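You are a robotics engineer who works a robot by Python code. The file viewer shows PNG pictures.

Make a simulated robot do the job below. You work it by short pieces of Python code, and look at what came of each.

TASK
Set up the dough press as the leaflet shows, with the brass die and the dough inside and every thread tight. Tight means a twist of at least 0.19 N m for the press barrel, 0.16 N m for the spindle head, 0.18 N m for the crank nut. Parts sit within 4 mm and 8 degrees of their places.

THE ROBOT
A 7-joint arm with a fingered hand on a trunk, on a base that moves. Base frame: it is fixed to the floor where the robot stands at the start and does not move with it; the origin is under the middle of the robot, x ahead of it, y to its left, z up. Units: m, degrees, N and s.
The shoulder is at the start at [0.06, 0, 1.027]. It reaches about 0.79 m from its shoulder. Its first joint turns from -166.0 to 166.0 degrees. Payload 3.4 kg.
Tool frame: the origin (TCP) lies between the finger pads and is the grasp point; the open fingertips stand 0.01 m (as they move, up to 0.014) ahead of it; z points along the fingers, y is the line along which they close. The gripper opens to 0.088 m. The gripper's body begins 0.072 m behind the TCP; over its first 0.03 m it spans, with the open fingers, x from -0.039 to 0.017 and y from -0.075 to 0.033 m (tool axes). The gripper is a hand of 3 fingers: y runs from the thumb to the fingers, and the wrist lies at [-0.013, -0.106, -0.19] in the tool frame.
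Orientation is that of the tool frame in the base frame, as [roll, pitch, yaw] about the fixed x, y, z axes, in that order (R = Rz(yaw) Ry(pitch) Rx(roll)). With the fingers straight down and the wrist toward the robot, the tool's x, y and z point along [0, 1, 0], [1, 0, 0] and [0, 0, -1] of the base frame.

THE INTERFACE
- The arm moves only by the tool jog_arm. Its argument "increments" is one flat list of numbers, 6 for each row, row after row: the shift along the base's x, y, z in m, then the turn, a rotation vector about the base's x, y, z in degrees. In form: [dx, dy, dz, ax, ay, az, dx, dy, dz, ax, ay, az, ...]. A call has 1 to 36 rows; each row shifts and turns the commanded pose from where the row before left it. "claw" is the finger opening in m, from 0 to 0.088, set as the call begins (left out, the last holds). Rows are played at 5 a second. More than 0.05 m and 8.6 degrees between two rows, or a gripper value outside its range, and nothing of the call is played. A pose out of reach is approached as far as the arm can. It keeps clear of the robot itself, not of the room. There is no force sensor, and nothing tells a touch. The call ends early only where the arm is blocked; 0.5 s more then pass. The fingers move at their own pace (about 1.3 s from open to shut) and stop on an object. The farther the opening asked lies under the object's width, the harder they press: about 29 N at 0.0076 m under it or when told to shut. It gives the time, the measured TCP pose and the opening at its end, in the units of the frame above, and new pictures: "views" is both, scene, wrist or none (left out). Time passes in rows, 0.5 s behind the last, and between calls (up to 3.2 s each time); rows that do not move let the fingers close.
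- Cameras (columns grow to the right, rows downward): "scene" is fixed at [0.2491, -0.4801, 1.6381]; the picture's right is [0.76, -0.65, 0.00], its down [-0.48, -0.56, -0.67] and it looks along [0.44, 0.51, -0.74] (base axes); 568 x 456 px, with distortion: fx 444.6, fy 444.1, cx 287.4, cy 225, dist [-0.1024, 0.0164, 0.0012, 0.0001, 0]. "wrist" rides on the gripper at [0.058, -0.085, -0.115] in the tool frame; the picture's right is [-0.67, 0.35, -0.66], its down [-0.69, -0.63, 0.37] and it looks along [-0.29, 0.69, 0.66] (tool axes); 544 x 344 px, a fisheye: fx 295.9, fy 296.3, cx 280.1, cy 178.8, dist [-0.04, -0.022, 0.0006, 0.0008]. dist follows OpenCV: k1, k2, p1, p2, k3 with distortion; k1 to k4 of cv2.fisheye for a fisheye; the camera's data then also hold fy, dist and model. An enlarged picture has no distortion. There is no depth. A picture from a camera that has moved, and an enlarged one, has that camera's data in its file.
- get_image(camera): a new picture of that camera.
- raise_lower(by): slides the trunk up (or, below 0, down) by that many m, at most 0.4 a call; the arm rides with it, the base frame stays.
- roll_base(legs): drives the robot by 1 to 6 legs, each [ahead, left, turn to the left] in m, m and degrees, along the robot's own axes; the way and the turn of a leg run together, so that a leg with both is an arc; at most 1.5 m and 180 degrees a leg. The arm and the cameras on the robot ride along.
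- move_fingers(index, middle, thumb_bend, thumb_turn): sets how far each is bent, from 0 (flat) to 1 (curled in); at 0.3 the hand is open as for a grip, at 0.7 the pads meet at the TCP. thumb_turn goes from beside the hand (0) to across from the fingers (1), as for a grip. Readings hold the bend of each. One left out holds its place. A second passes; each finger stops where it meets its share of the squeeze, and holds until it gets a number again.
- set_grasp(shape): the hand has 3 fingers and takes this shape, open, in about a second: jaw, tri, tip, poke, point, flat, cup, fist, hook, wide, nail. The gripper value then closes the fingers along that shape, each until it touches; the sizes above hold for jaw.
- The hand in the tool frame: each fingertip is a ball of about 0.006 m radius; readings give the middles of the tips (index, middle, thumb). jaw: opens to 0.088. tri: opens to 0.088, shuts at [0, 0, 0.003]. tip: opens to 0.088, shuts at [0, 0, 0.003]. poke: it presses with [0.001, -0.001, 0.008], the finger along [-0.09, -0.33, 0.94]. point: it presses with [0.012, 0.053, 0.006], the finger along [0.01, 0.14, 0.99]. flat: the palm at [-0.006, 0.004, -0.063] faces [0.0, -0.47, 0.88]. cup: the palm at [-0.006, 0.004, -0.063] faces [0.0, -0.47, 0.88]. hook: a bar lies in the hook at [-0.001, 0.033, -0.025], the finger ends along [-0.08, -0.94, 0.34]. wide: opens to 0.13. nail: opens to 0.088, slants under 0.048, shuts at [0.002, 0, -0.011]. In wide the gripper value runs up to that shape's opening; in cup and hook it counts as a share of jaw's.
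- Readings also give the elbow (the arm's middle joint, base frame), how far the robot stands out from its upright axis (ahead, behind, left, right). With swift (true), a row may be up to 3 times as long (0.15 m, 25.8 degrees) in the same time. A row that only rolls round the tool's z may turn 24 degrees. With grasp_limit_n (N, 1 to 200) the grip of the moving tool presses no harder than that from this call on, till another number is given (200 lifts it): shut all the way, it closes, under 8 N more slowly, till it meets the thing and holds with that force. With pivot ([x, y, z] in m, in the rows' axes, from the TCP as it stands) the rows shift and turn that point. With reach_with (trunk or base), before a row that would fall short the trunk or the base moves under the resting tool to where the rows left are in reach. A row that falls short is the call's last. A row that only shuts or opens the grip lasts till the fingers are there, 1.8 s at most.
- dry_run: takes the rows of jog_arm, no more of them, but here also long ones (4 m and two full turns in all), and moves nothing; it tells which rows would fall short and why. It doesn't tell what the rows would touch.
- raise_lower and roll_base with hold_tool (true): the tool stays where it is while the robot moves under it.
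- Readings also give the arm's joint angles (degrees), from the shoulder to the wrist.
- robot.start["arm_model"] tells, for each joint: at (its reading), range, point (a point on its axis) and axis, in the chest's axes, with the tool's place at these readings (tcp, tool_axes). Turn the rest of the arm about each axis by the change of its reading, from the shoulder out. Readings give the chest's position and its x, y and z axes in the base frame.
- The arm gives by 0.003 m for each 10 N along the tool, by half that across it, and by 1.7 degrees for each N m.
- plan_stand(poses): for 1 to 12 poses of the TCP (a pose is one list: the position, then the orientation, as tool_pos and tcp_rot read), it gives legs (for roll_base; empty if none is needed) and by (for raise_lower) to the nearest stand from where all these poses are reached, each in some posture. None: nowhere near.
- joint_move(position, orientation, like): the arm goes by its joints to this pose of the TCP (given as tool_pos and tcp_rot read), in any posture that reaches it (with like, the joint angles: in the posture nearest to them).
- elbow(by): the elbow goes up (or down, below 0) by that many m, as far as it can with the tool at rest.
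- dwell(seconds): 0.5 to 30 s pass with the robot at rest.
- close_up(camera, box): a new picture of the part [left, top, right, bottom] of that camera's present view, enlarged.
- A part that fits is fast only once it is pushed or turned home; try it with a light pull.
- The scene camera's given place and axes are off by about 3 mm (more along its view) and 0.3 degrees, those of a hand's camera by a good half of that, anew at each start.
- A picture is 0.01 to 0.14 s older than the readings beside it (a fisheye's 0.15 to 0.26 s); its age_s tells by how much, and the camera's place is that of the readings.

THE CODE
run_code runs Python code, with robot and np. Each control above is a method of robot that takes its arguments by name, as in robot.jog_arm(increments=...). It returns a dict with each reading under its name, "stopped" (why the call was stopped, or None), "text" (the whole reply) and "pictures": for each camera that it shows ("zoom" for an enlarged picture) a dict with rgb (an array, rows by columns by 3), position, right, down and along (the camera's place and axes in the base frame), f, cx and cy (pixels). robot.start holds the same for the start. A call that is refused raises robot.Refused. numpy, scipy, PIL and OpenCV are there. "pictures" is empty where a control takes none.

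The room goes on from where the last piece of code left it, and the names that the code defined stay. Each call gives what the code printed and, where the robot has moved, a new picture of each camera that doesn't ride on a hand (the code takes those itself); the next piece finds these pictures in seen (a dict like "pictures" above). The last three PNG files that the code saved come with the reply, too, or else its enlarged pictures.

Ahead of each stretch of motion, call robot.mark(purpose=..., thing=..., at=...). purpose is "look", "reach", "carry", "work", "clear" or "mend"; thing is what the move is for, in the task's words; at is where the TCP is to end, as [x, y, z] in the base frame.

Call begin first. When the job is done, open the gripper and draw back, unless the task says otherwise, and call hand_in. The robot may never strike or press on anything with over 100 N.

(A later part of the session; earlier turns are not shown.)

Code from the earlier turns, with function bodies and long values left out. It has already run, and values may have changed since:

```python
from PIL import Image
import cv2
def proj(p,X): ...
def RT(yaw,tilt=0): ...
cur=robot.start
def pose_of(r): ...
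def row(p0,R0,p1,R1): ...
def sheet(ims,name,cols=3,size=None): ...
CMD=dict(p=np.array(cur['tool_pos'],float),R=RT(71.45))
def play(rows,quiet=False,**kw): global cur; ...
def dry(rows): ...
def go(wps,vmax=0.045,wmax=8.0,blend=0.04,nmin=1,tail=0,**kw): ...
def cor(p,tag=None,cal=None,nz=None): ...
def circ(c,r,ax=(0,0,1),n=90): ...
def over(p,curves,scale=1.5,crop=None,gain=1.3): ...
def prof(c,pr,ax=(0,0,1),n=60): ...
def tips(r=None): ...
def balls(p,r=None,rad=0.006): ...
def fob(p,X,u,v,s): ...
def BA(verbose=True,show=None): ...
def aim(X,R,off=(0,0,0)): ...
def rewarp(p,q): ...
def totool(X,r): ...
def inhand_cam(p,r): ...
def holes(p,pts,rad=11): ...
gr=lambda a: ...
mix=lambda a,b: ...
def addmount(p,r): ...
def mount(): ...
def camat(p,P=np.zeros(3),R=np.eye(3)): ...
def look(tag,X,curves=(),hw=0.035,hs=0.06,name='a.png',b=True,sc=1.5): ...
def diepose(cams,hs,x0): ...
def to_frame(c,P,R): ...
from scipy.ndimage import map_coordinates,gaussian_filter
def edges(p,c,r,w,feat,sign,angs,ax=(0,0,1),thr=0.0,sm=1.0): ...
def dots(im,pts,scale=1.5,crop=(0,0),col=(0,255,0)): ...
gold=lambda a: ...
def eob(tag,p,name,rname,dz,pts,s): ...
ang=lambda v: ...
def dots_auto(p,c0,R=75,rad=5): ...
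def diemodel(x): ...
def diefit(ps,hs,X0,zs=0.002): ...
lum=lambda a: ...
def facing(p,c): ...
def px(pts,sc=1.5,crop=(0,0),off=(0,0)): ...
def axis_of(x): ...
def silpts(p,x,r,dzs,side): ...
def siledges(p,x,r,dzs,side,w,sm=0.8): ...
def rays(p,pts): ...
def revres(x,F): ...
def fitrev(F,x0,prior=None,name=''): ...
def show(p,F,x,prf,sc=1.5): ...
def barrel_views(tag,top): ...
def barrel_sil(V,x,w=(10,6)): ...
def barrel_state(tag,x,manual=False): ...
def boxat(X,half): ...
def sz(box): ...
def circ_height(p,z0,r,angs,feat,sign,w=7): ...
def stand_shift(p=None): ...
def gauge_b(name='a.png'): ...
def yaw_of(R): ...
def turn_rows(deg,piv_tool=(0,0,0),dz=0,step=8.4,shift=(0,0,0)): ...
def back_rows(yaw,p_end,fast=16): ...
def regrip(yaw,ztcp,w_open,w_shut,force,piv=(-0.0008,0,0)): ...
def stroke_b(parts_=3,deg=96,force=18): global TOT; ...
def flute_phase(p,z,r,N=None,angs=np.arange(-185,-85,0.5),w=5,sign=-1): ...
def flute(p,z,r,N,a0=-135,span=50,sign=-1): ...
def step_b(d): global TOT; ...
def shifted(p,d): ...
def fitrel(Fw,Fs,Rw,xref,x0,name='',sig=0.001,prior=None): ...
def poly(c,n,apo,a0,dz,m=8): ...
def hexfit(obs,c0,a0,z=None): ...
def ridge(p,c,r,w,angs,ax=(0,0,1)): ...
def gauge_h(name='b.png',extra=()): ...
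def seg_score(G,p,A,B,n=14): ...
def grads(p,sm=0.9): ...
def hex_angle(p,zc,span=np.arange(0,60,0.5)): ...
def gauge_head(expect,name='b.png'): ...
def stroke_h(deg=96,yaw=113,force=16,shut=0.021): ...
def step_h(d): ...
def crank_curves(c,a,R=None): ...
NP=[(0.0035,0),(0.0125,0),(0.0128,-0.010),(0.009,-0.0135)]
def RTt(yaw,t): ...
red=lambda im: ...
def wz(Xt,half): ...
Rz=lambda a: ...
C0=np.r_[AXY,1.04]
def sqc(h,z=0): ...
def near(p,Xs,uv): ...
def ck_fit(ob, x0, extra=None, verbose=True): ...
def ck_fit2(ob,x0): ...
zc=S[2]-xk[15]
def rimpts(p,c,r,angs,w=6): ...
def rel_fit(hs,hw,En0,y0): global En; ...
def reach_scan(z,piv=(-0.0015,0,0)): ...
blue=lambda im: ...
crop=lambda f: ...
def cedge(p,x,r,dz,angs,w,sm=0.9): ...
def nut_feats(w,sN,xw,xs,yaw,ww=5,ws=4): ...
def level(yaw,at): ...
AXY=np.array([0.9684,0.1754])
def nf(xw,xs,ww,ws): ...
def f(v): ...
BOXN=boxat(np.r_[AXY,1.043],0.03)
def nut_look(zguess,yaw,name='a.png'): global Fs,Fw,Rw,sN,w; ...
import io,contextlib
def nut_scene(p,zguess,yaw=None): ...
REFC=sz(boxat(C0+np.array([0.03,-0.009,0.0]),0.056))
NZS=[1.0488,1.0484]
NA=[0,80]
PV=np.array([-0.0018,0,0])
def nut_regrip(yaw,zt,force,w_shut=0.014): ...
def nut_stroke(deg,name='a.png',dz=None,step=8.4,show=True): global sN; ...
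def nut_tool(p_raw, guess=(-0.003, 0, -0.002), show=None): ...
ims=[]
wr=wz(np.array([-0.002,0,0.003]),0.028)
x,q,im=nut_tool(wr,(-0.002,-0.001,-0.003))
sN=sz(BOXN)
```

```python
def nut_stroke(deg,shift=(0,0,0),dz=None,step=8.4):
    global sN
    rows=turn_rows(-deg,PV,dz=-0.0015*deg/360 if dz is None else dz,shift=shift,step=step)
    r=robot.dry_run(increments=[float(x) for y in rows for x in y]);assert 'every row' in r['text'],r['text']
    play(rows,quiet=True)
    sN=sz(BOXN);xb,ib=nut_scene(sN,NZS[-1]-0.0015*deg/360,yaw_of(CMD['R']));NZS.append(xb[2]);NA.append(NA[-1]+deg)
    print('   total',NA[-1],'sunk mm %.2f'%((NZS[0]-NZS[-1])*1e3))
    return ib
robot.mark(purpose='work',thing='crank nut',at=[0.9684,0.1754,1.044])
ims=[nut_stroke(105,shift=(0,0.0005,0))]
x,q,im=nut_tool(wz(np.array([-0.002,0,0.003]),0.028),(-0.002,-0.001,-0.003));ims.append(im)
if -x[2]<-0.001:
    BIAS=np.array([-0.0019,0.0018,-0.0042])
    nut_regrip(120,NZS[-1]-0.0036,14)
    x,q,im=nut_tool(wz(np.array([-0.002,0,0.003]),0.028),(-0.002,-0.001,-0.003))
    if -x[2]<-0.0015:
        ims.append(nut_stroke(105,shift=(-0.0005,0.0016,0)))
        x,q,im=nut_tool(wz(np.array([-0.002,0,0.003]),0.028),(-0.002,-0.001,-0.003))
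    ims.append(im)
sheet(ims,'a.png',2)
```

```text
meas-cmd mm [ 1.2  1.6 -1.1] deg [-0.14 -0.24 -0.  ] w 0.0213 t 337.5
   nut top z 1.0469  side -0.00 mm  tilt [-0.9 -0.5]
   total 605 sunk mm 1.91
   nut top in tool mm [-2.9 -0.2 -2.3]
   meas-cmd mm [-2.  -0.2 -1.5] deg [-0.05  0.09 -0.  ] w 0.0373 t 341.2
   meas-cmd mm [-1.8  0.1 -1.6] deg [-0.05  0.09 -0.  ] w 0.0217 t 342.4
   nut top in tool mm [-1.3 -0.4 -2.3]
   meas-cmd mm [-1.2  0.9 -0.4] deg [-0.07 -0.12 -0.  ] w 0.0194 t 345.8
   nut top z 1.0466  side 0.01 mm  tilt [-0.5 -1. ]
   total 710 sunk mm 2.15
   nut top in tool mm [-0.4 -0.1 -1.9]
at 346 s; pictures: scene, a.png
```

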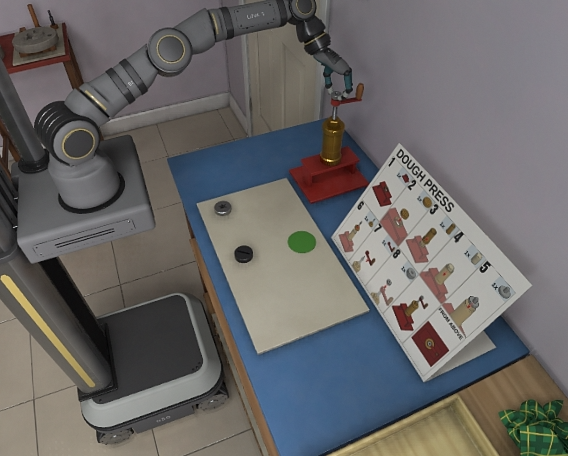

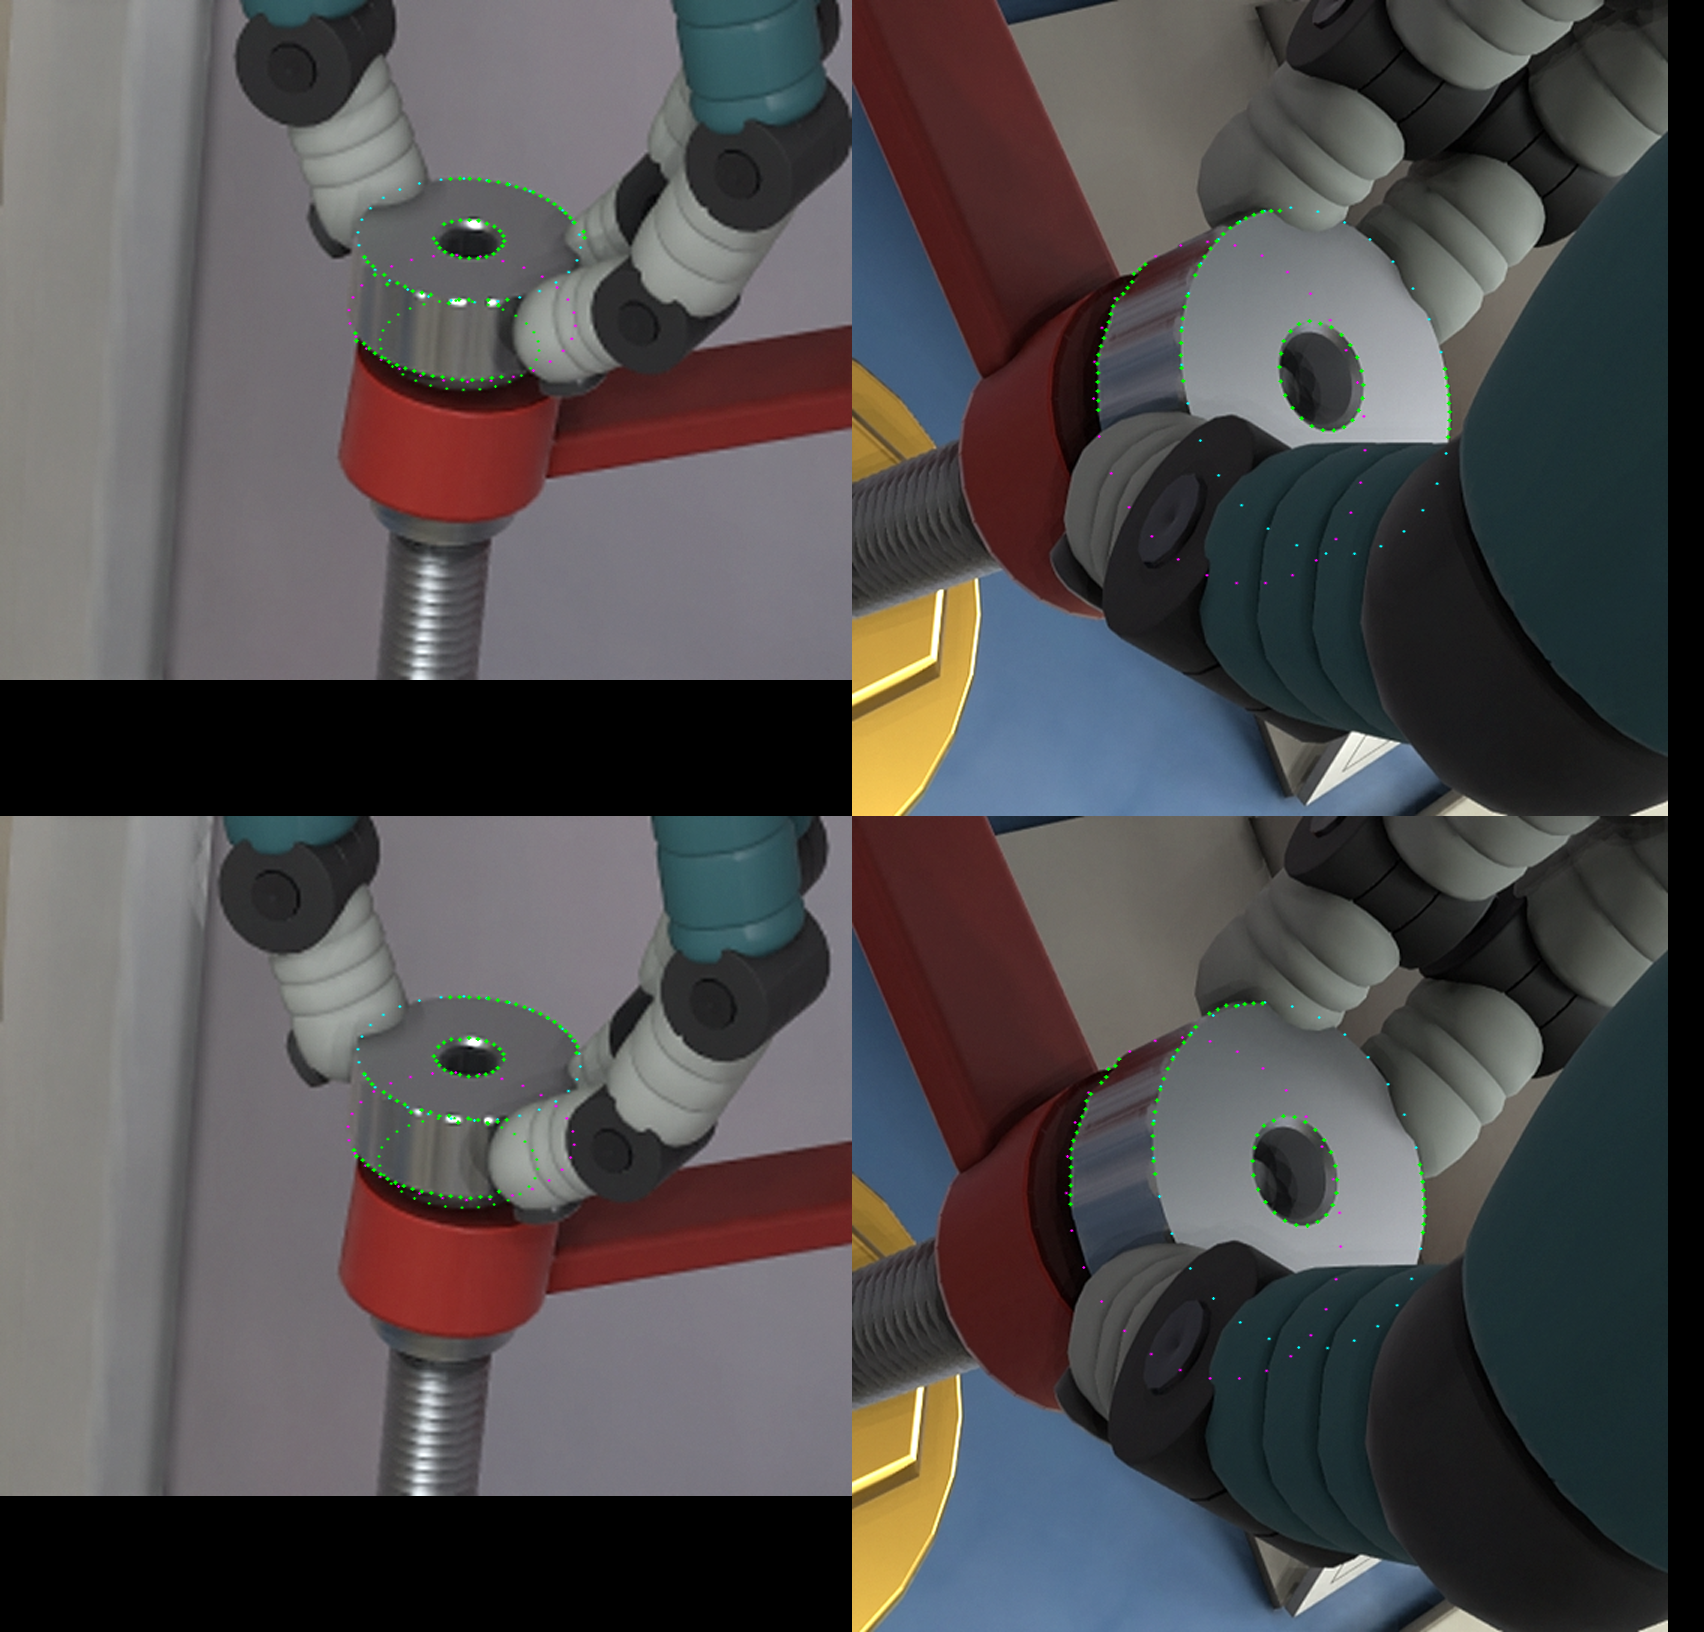

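```python
def cycle(force,deg=105,depth=-0.0029):
    global DZ
    nut_regrip(120,NZS[-1]+DZ,force)
    x,q,im=nut_tool(wz(np.array([-0.002,0,0.003]),0.028),(-0.002,-0.001,-0.003))
    DZ+=np.clip(0.7*(depth+x[2]),-0.001,0.001)
    if -x[2]>-0.0012: print('shallow');return None,im
    ib=nut_stroke(deg,shift=(0.0005,0.0016,0))
    x,q,im=nut_tool(wz(np.array([-0.002,0,0.003]),0.028),(-0.002,-0.001,-0.003))
    return ib,im
DZ=-0.0045;ims=[];BIAS=np.array([-0.0017,0.0015,-0.0042])
robot.mark(purpose='work',thing='crank nut',at=[0.9684,0.1754,1.043])
for k in range(2):
    ib,im=cycle(18);ims+=[i for i in (ib,im) if i is not None]
    lag=yaw_of(pose_of(cur)[1])-yaw_of(CMD['R']);print('   lag',round(lag,2))
    if ib is None or lag>0.7 or NZS[-2]-NZS[-1]<0.0002: break
sheet(ims,'a.png',2)
```

```text
meas-cmd mm [-2.6 -0.6 -1. ] deg [-0.16 -0.32  0.2 ] w 0.0372 t 349.2
   meas-cmd mm [-2.1  0.3 -0.1] deg [-0.12 -0.19  0.2 ] w 0.0217 t 350.5
   nut top in tool mm [-2.2  0.2 -2.8]
   meas-cmd mm [-0.7  0.8 -1.1] deg [-0.21 -0.37  0.1 ] w 0.0189 t 353.9
   nut top z 1.0464  side 0.03 mm  tilt [-0.8 -0.3]
   total 815 sunk mm 2.44
   nut top in tool mm [-2.4 -0.1 -2.3]
   lag 0.1
   meas-cmd mm [-3.6 -0.1 -0.9] deg [-0.07 -0.27  0.2 ] w 0.0387 t 357.1
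   meas-cmd mm [-3.2  0.4 -1.3] deg [ 0.01 -0.22  0.2 ] w 0.0226 t 358.4
   nut top in tool mm [-1.9  0.3 -2.9]
   meas-cmd mm [-2.3  0.7 -0.8] deg [-0.26 -0.17  0.2 ] w 0.0202 t 361.8
   nut top z 1.0461  side 0.00 mm  tilt [-0.8 -0.8]
   total 920 sunk mm 2.74
   nut top in tool mm [-1.5 -0.4 -2.3]
   lag 0.2
at 362 s; pictures: scene, a.png
```

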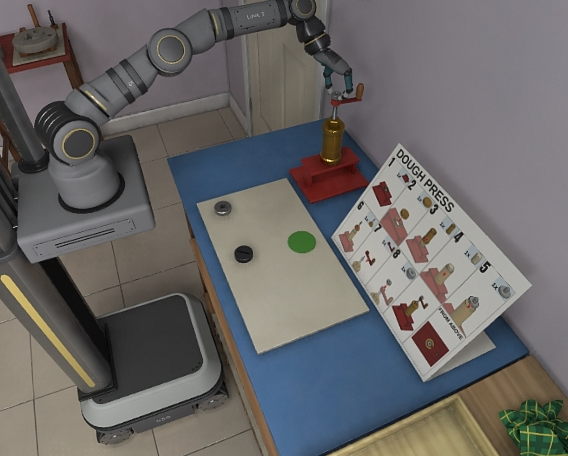

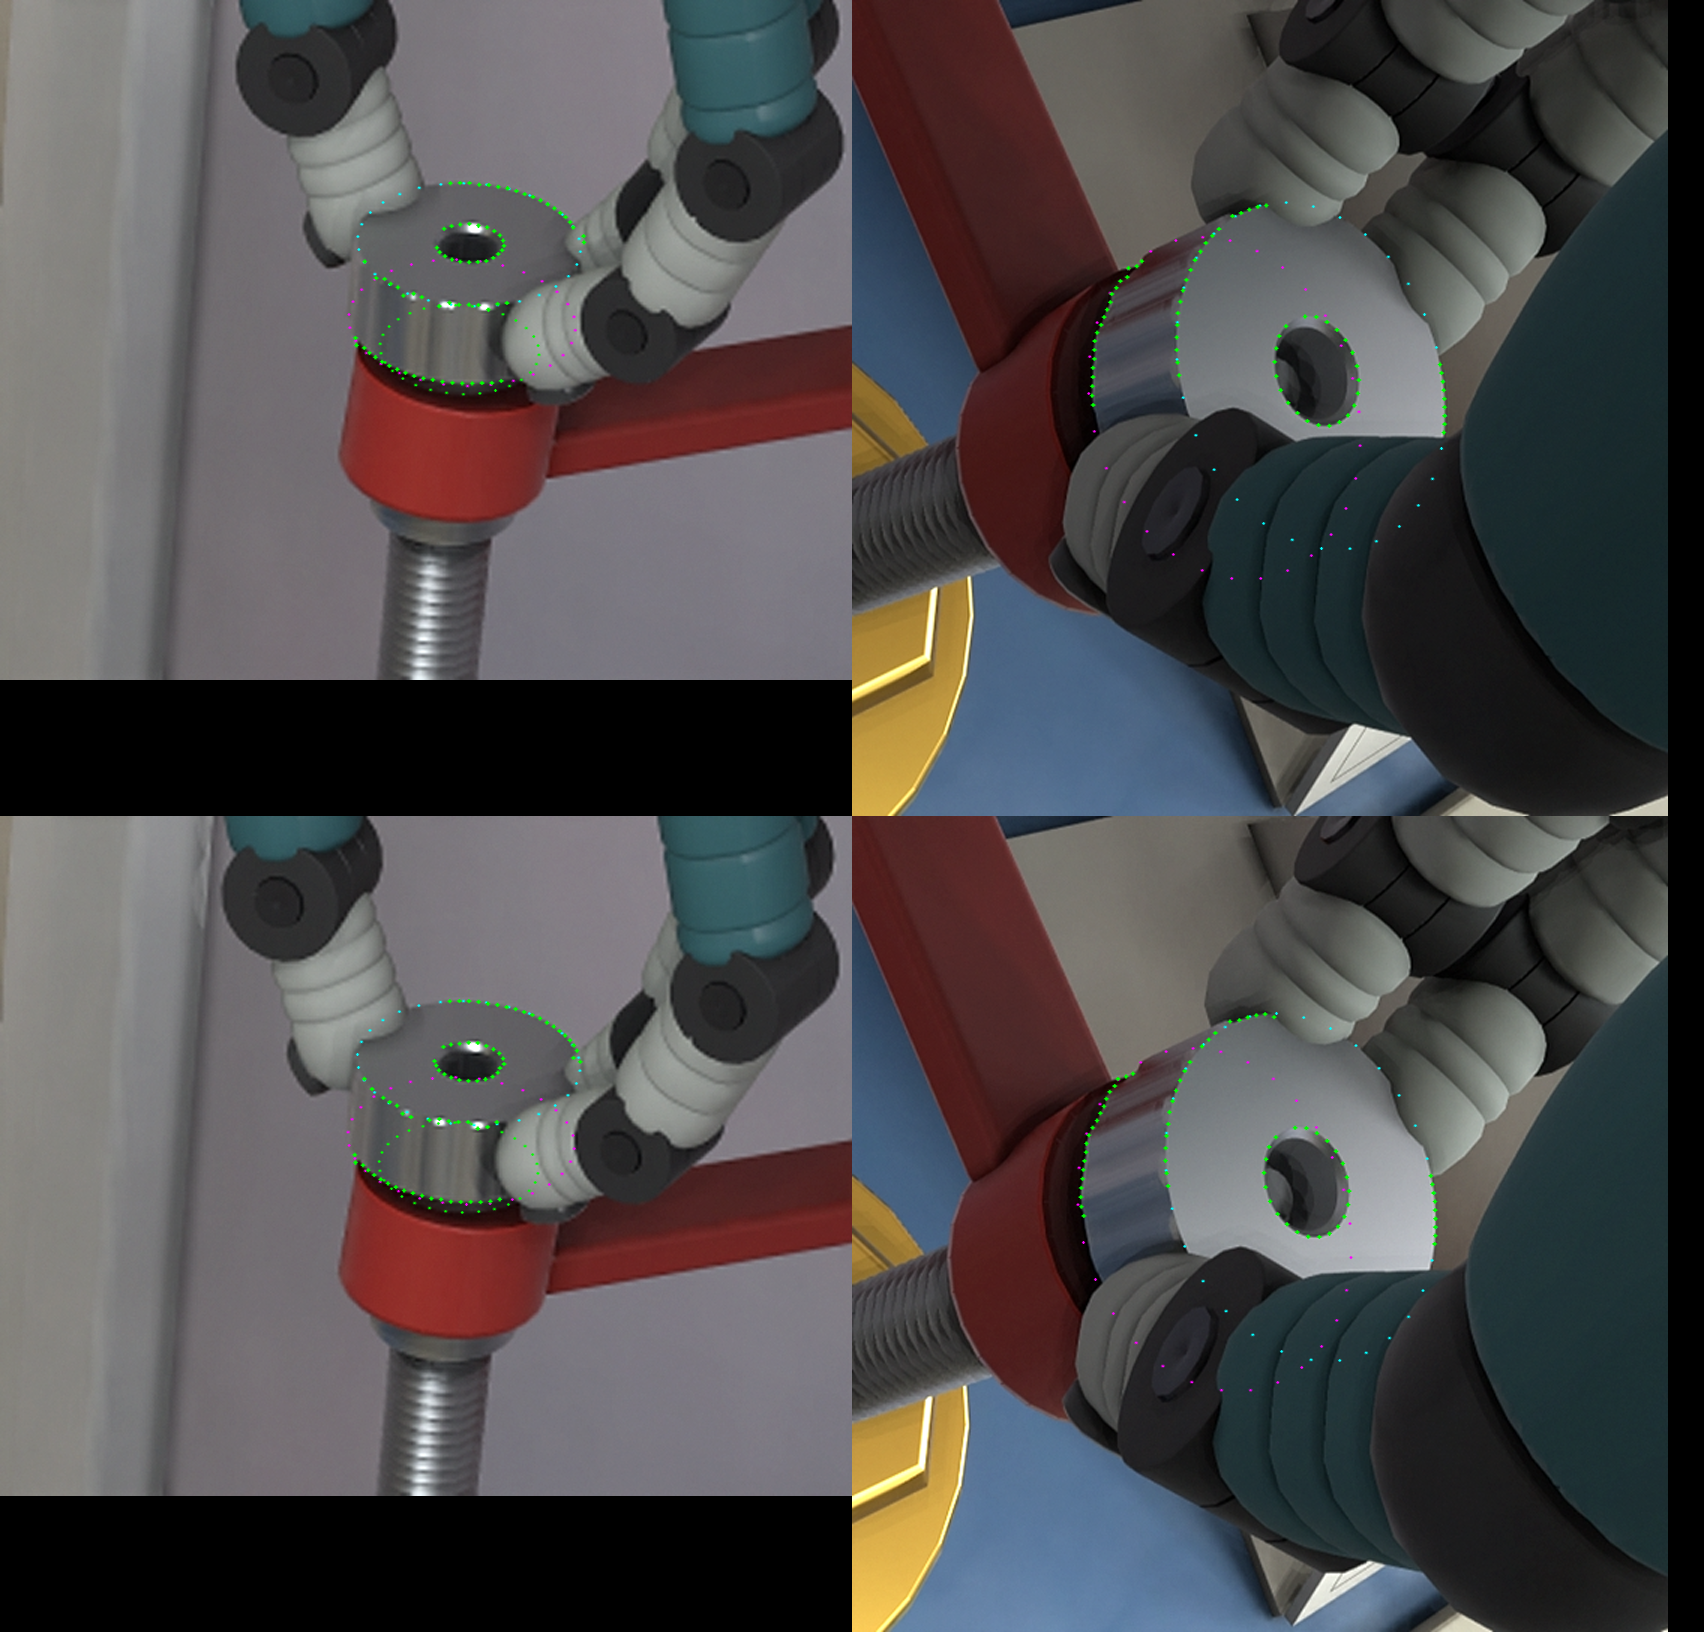

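```python
BOXK=boxat(C0+np.array([0.03,-0.009,0.0]),0.056)
def knob_shift(p=None,ref=None):
    p=sz(BOXK) if p is None else p;ref=REFC if ref is None else ref
    T=ref['rgb'][215:285,385:462];res=cv2.matchTemplate(p['rgb'][165:335,345:502],T,cv2.TM_CCOEFF_NORMED);_,m,_,(i,j)=cv2.minMaxLoc(res)
    print('   crank end shift px',i-40,j-50,'match %.2f'%m);return i-40,j-50
ims=[]
robot.mark(purpose='work',thing='crank nut',at=[0.9684,0.1754,1.042])
for k in range(3):
    ib,im=cycle(18);ims+=[i for i in (ib,im) if i is not None];ks=knob_shift()
    lag=yaw_of(pose_of(cur)[1])-yaw_of(CMD['R']);print('   lag',round(lag,2))
    if ib is None or lag>0.6 or NZS[-2]-NZS[-1]<0.0002: break
sheet(ims[-4:],'a.png',2)
```

```text
meas-cmd mm [-0.9  0.4 -0.9] deg [-0.4  -0.11 -0.  ] w 0.0376 t 365.0
   meas-cmd mm [-1.   0.7 -1.4] deg [-0.4  -0.11 -0.  ] w 0.0229 t 366.0
   nut top in tool mm [-1.8  0.1 -2.9]
   meas-cmd mm [-1.5  1.2 -0.1] deg [-0.32  0.02 -0.3 ] w 0.0203 t 369.3
   nut top z 1.0458  side 0.04 mm  tilt [-0.9 -0.3]
   total 1025 sunk mm 3.00
   nut top in tool mm [-1.1 -0.4 -1.8]
   crank end shift px 0 -3 match 0.98
   lag -0.3
   meas-cmd mm [-3.3 -0.3 -0.7] deg [-0.14  0.04  0.1 ] w 0.0382 t 372.9
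   meas-cmd mm [-2.5 -0.4  0.5] deg [-0.19  0.12  0.1 ] w 0.021 t 374.4
   nut top in tool mm [-2.5  0.2 -2.1]
   meas-cmd mm [0.6 0.4 0.6] deg [-0.36 -0.2   0.4 ] w 0.0192 t 377.9
   nut top z 1.0455  side -0.08 mm  tilt [-0.5 -0.8]
   total 1130 sunk mm 3.28
   nut top in tool mm [-3.1 -0.9 -1.3]
   crank end shift px 1 -5 match 0.97
   lag 0.4
   meas-cmd mm [-2.6 -2.3  1.8] deg [-0.31 -0.06 -0.  ] w 0.0378 t 381.2
   meas-cmd mm [-2.2 -1.5  1.3] deg [-0.22 -0.01 -0.  ] w 0.0212 t 382.4
   nut top in tool mm [-0.5  0.4 -1.4]
   meas-cmd mm [-2.1 -0.2  2.8] deg [-0.05  0.19 -0.1 ] w 0.0193 t 385.8
   nut top z 1.0452  side 0.21 mm  tilt [-0.7 -1.2]
   total 1235 sunk mm 3.56
   nut top in tool mm [ 0.4 -6.1 -8.5]
   crank end shift px 2 -8 match 0.96
   lag -0.1
at 386 s; pictures: scene, a.png
```

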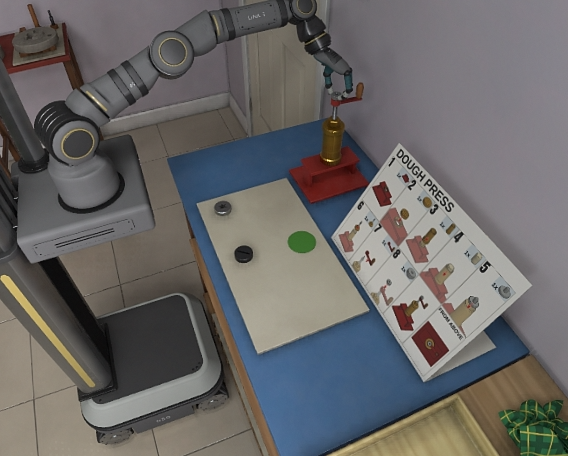

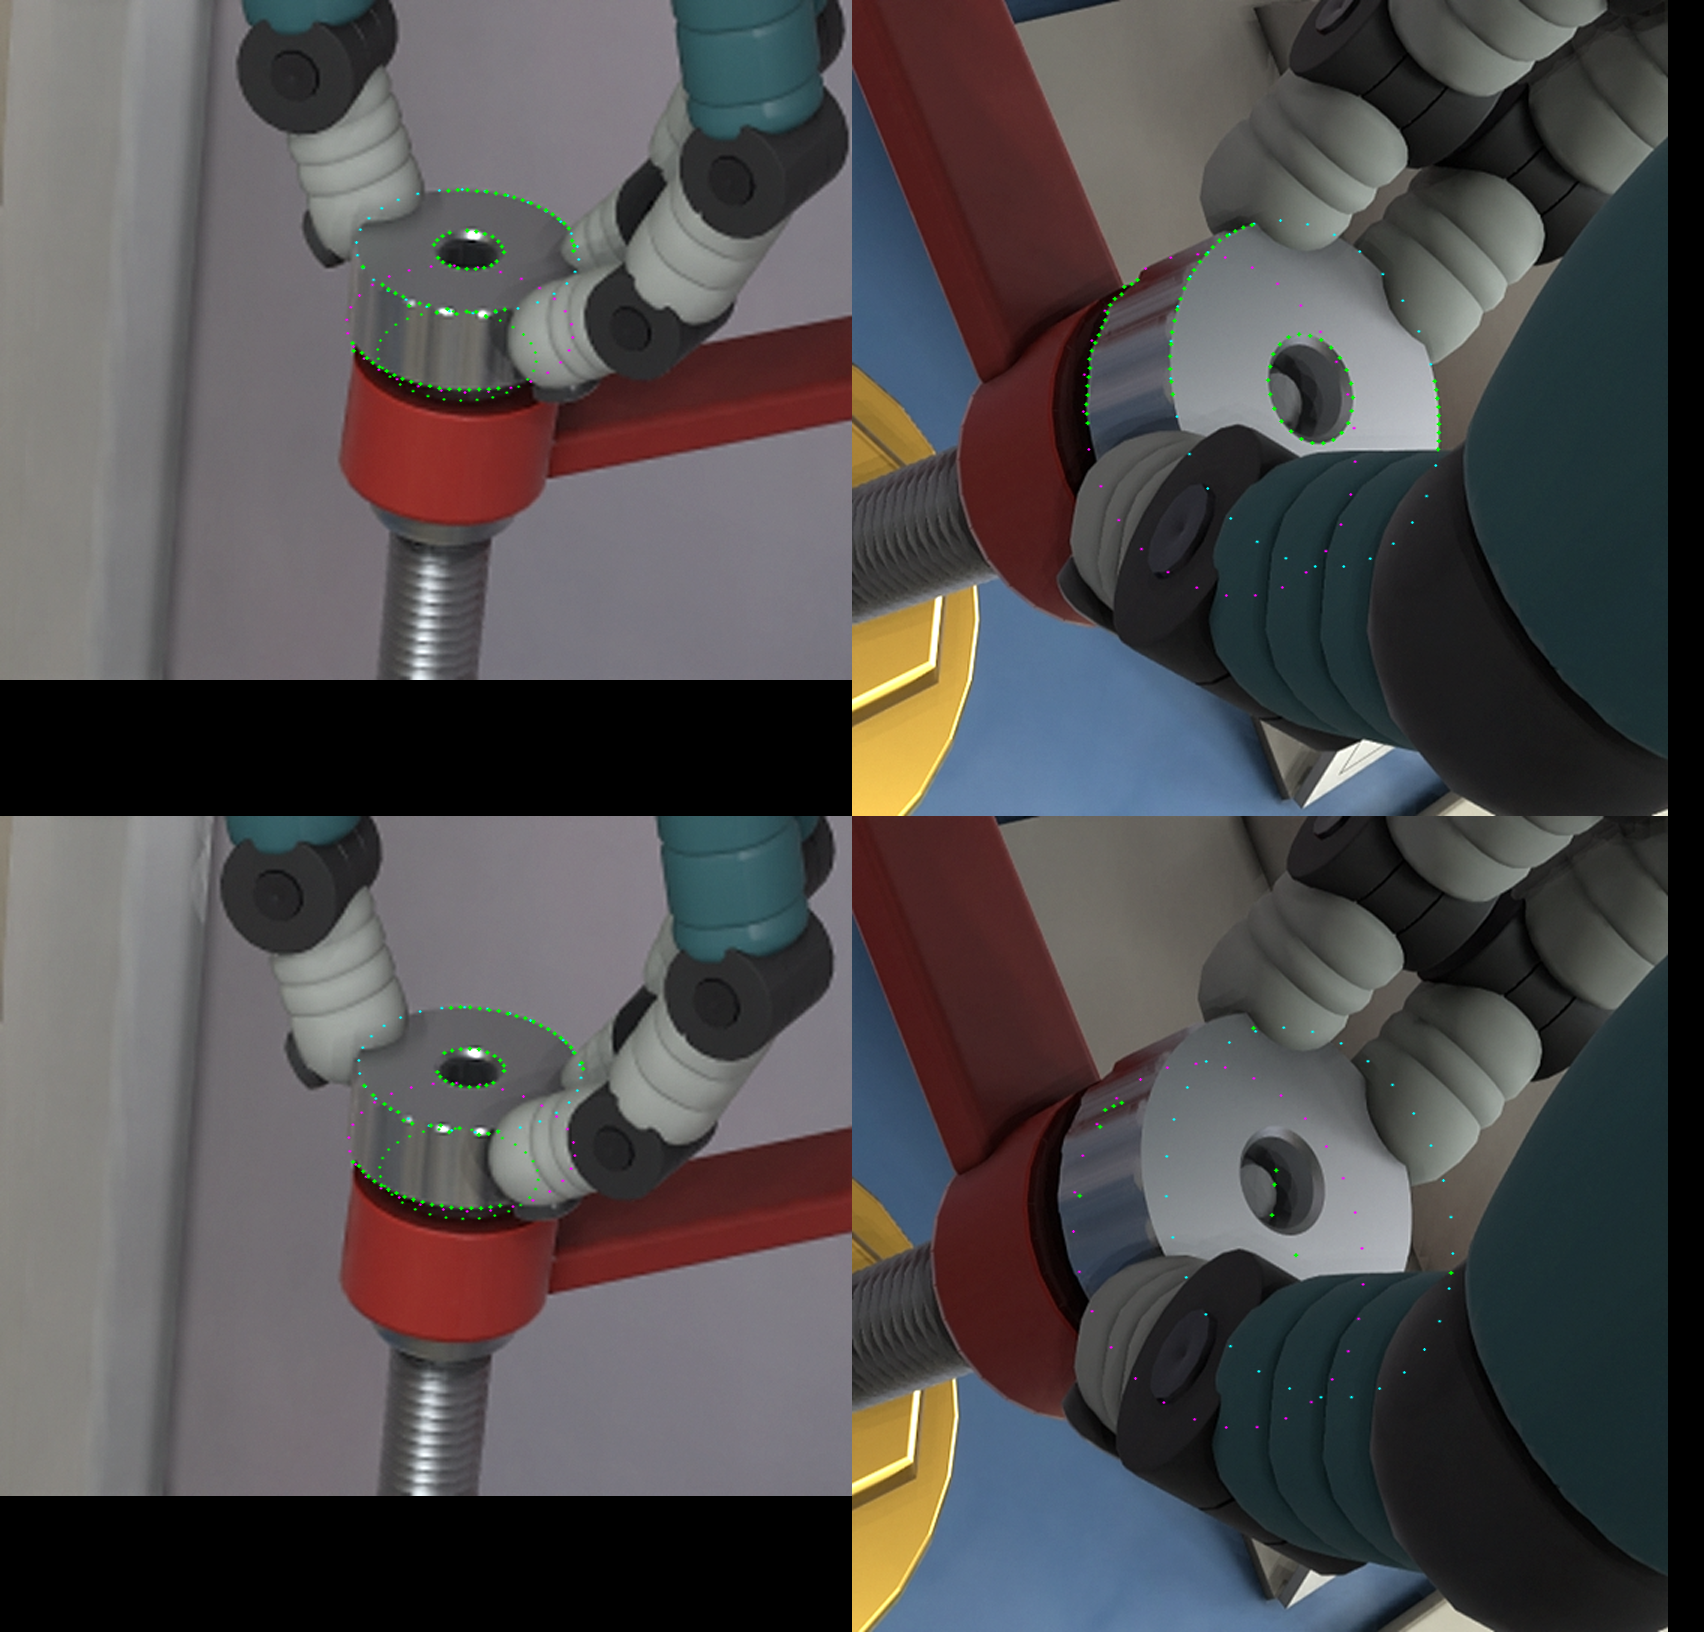

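```python
def nut_regrip2(yaw,force,w_shut=0.014,dzt=-0.0012):
    global BIAS
    zt=NZS[-1]+dzt;p_end=np.r_[AXY,zt]-RT(yaw)@PV-BIAS
    play(back_rows(yaw,p_end),claw=0.038,quiet=True)
    e=pose_of(cur)[0][2]-zt;BIAS[2]+=0.8*e+0.0004;print('   height error mm %.1f'%(e*1e3))
    rows=[[0,0,-e,0,0,0],[0]*6] if abs(e)>0.0012 else [[0]*6]
    play(rows,claw=w_shut,grasp_limit_n=force,quiet=True)
def tool_view(g=(-0.0015,0,-0.002)):
    x,q,im=nut_tool(wz(np.array([-0.002,0,0.003]),0.028),g);return x,im
BIAS=np.array([-0.0019,0.0004,0.0024])
robot.mark(purpose='work',thing='crank nut',at=[0.9684,0.1754,1.044])
nut_regrip2(120,20)
x,ia=tool_view()
if -x[2]<-0.0015:
    ib=nut_stroke(105,shift=(0.0005,0.0016,0));x,ic=tool_view();knob_shift()
    print('   lag',round(yaw_of(pose_of(cur)[1])-yaw_of(CMD['R']),2))
    sheet([ia,ib,ic,over(sz(BOXK),crank_curves(np.r_[AXY,zc+0.0138],-16.2))],'a.png',2)
else: sheet([ia],'a.png')
```

```text
meas-cmd mm [-2.6 -1.9  2.3] deg [-0.15  0.26  0.  ] w 0.0376 t 389.5
   height error mm -0.1
   meas-cmd mm [-3.4  0.3  2. ] deg [-0.15  0.26  0.  ] w 0.0207 t 390.8
   nut top in tool mm [-2.2 -0.1 -3.3]
   meas-cmd mm [0.6 0.3 2. ] deg [-0.07 -0.12 -0.  ] w 0.0197 t 394.1
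   nut top z 1.0449  side 0.09 mm  tilt [-0.7 -1.2]
   total 1340 sunk mm 3.91
   nut top in tool mm [-2.9 -0.2 -2.7]
   crank end shift px 2 -11 match 0.94
   lag 0.0
at 394 s; pictures: scene, a.png
```

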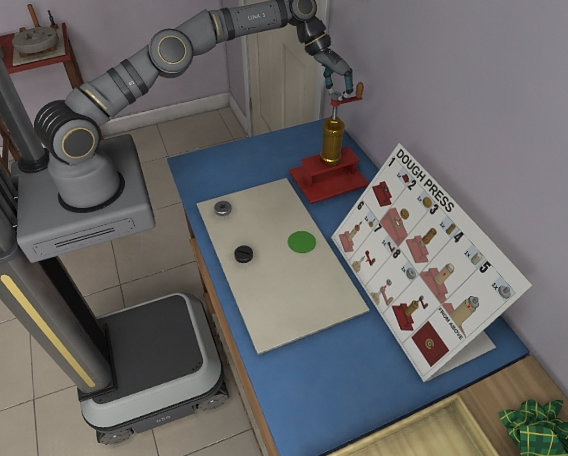

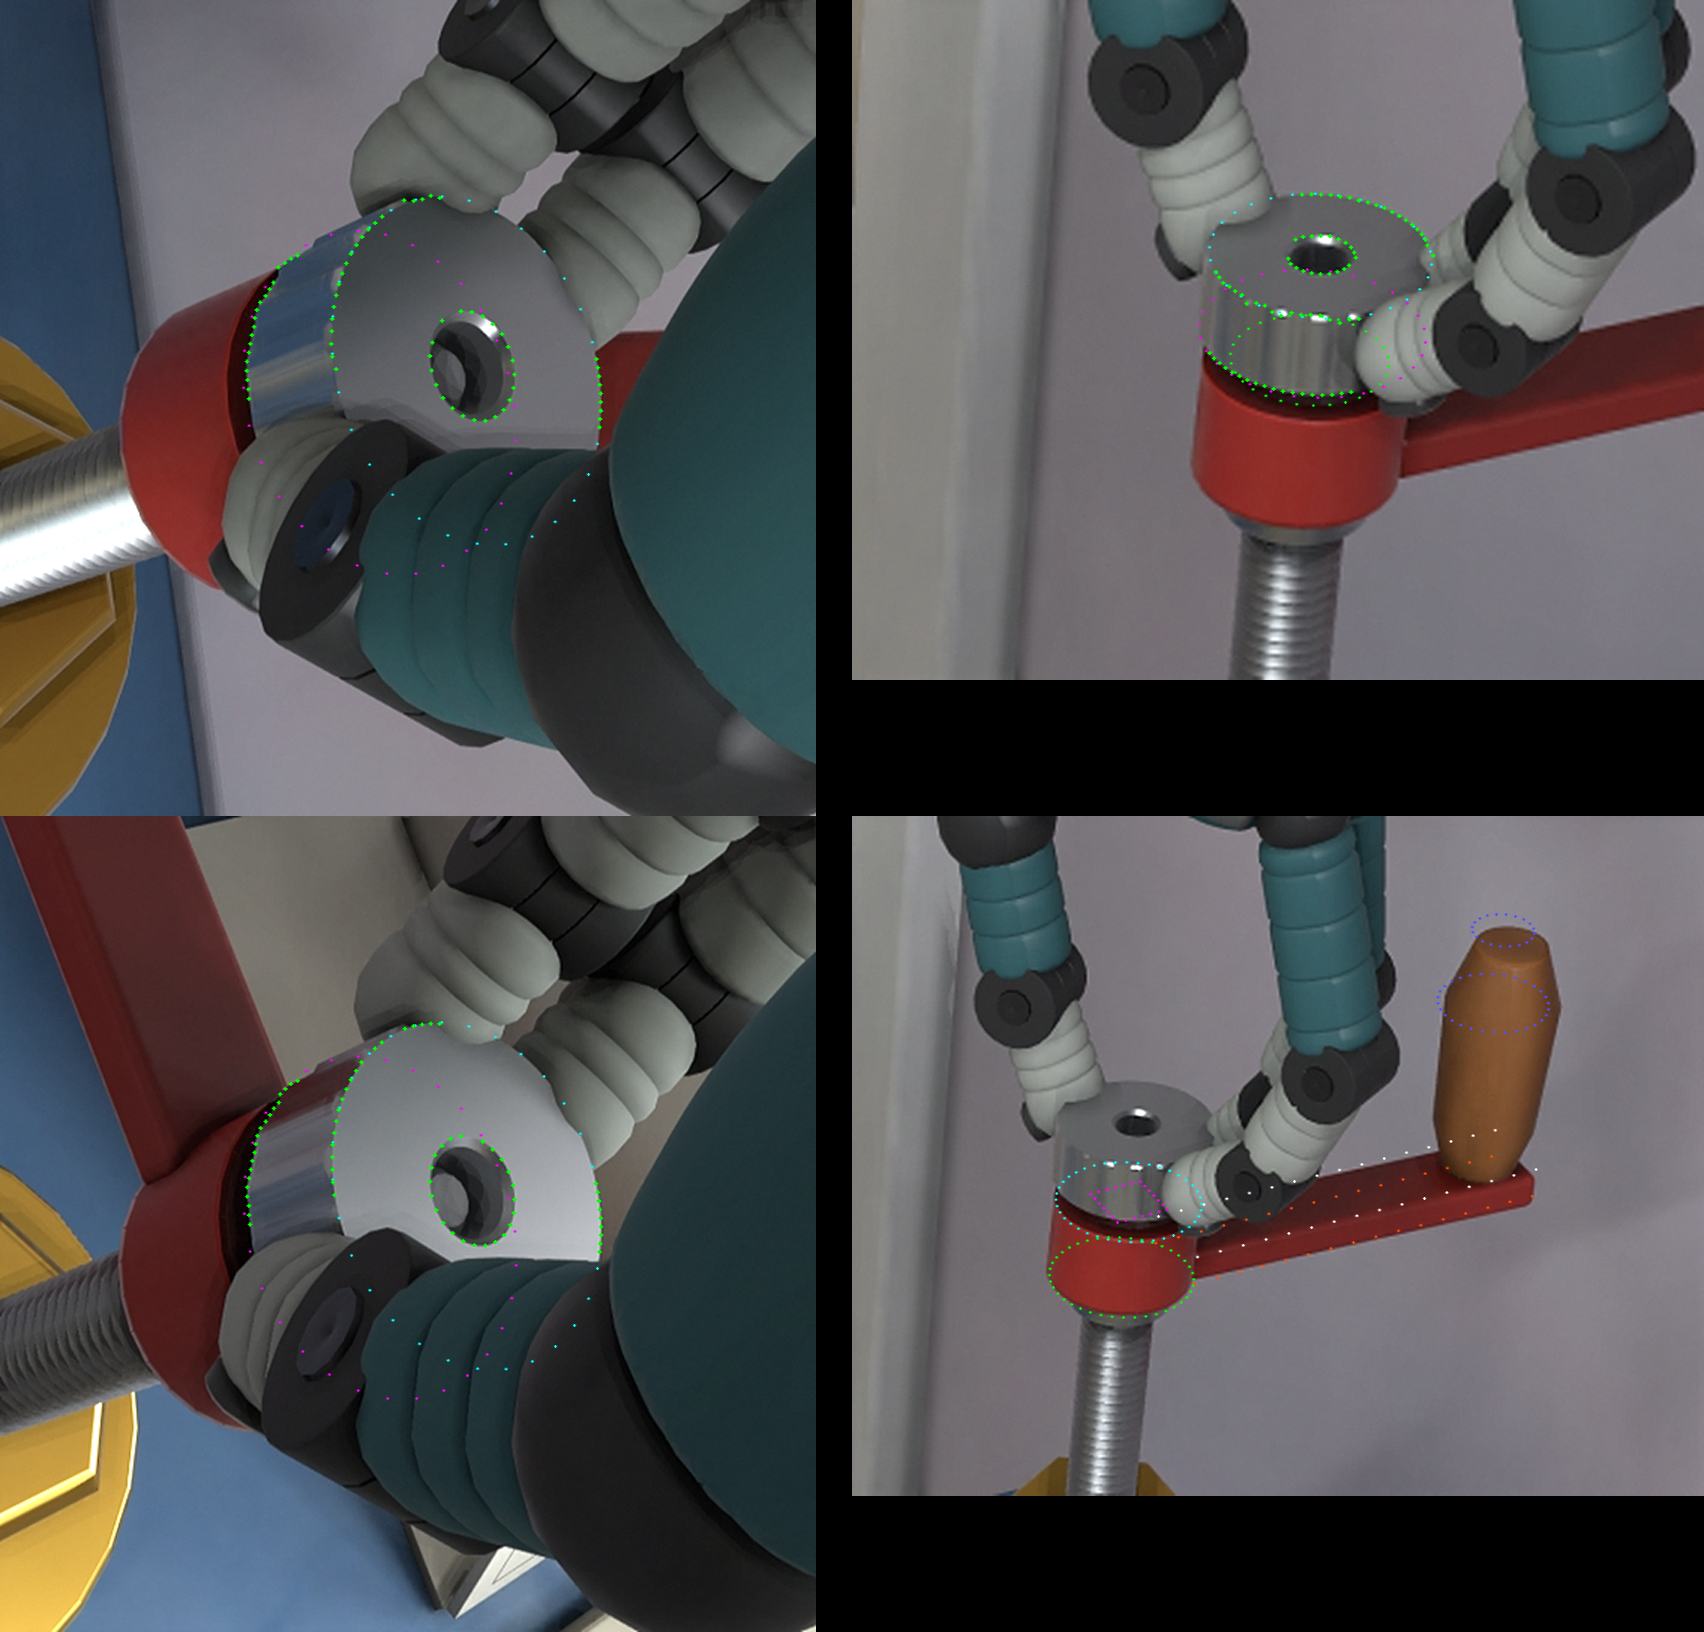

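```python
def flute_tool(x,q,N=20):
    """phase of the knurl in the hand, from the scalloped lower edge (degrees, counter-clockwise seen from above)"""
    A=np.arange(-20,42,0.75);P=[];a_=[]
    for a in A:
        e=cedge(q,x,0.0127,-0.0096,[a],5,0.8)
        if len(e): P.append(e[0]);a_.append(a)
    r=revres(x,[(q,'rim',0.0127,-0.0096,np.array(P))])[0];a_=np.radians(a_);r=r-np.polyval(np.polyfit(a_,r,2),a_)
    M=np.c_[np.cos(N*a_),np.sin(N*a_)];c=np.linalg.lstsq(M,r,rcond=None)[0]
    return (np.degrees(np.arctan2(c[1],c[0]))/N)%(360/N),np.hypot(*c)*1e3,(r-M@c).std()*1e3
def state(tag=''):
    x,q,im=nut_tool(wz(np.array([-0.002,0,0.003]),0.028),(-0.002,0,-0.0028));ph=flute_tool(x,q)
    lag=yaw_of(pose_of(cur)[1])-yaw_of(CMD['R'])
    print('  ',tag,'yaw %.1f lag %.2f flute %.1f amp %.2f rms %.2f'%(yaw_of(CMD['R']),lag,*ph),cur['fingertips']);return x,im,ph[0],lag
_=state('now')
robot.mark(purpose='work',thing='crank nut',at=[0.9684,0.1754,1.0437])
nut_regrip2(120,27,w_shut=0.012)
x,ia,ph0,lag=state('gripped');ims=[ia]
if -x[2]<-0.0015:
    for deg in (50,):
        play(turn_rows(-deg,PV,dz=-0.001*deg/360,shift=np.array([0.0,0.0016,0])*deg/105),quiet=True);NA[-1]+=deg
        x,im,ph,lag=state('turned');ims.append(im)
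sheet(ims,'a.png',2)
```

```text
nut top in tool mm [-2.8 -0.3 -2.8]
   now yaw 15.0 lag 0.00 flute 10.0 amp 0.05 rms 0.11 [[0.0045, 0.0152, 0.0024], [-0.0089, 0.0167, 0.0031], [0.0008, -0.014, 0.0016]]
   meas-cmd mm [-2.5 -0.9  2.1] deg [-0.14  0.04 -0.  ] w 0.0382 t 397.7
   height error mm -0.6
   meas-cmd mm [-3.3 -1.3  2. ] deg [-0.01  0.22  0.  ] w 0.0201 t 398.8
   nut top in tool mm [-1.6 -0.1 -4.4]
   gripped yaw 120.0 lag 0.00 flute 9.1 amp 0.04 rms 0.11 [[0.0051, 0.0149, 0.0028], [-0.0102, 0.0169, 0.0034], [0.0014, -0.0143, 0.0028]]
   meas-cmd mm [-2.1  0.1  1.2] deg [-0.26 -0.12  0.1 ] w 0.0194 t 400.9
   nut top in tool mm [-1.5 -0.6 -4. ]
   turned yaw 70.0 lag 0.10 flute 3.3 amp 0.08 rms 0.06 [[0.0051, 0.0149, 0.0028], [-0.0102, 0.0169, 0.0034], [0.0014, -0.0143, 0.0028]]
at 401 s; pictures: scene, a.png
```

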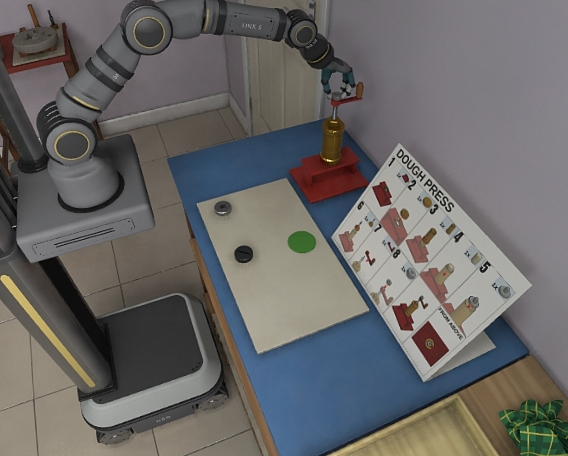

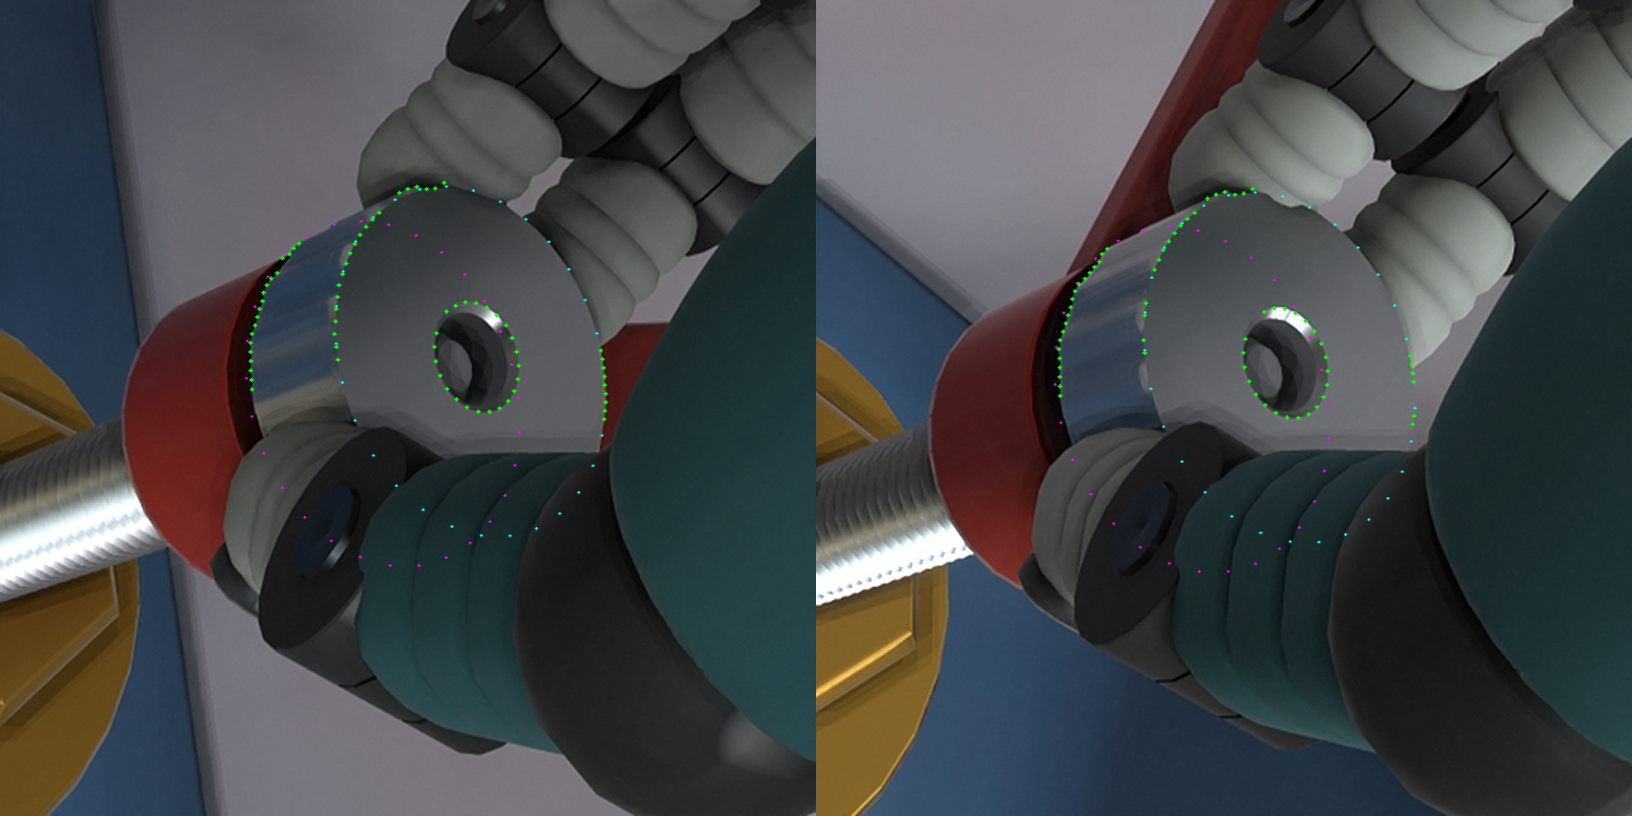

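```python
BOXH=boxat(np.r_[AXY,1.039],0.018)
def unwrap(p,c,a0,a1,r=0.0128,z0=0.002,z1=-0.012,na=600,nz=110):
    a=np.radians(np.linspace(a0,a1,na));z=np.linspace(z0,z1,nz)
    P=np.stack([c[0]+r*np.cos(a)[None]+0*z[:,None],c[1]+r*np.sin(a)[None]+0*z[:,None],c[2]+z[:,None]+0*a[None]],-1);uv=proj(p,P.reshape(-1,3))
    return np.dstack([map_coordinates(p['rgb'][...,k].astype(float),[uv[:,1],uv[:,0]],order=1).reshape(nz,na) for k in range(3)])
GA=[]
def gauge_nut():
    p=sz(BOXH);xb,_=nut_scene(p,NZS[-1],yaw_of(CMD['R']))
    U=unwrap(p,np.r_[AXY,xb[2]],-200,-80)
    wr=wz(np.array([0.002,-0.005,0.001]),0.017);x,q,im=nut_tool(wr,(-0.0016,-0.0003,-0.004))
    V=unwrap(q,x[:3],-30,90)
    GA.append(dict(p=p,U=U,V=V,yaw=yaw_of(CMD['R']),z=xb[2],q=q,lag=yaw_of(pose_of(cur)[1])-yaw_of(CMD['R'])))
def show_gauge(name='a.png'):
    rows=[]
    for g in GA:
        r_=np.clip(np.hstack([g['U'],np.zeros((110,10,3)),g['V']])*1.7,0,255).astype(np.uint8);r_=np.ascontiguousarray(r_)
        for k in range(13):
            for o in (0,610): cv2.line(r_,(o+int(k*599/12),0),(o+int(k*599/12),5),(0,255,0),1)
        cv2.putText(r_,'%.0f'%g['yaw'],(2,100),0,0.5,(255,255,0));rows.append(r_)
    Image.fromarray(cv2.resize(np.vstack(rows),None,fx=1.4,fy=1.4,interpolation=cv2.INTER_CUBIC)).save(name)
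gauge_nut();show_gauge();sheet([over(GA[-1]['p'],[],1.5,gain=1.6),over(GA[-1]['q'],[],1.5,gain=1.8)],'b.png',2);knob_shift()
```

```text
nut top z 1.0449  side 0.17 mm  tilt [-0.2 -0.7]
   nut top in tool mm [-1.6 -0.5 -3.8]
   crank end shift px 3 -13 match 0.93
at 401 s; pictures: a.png, b.png
```

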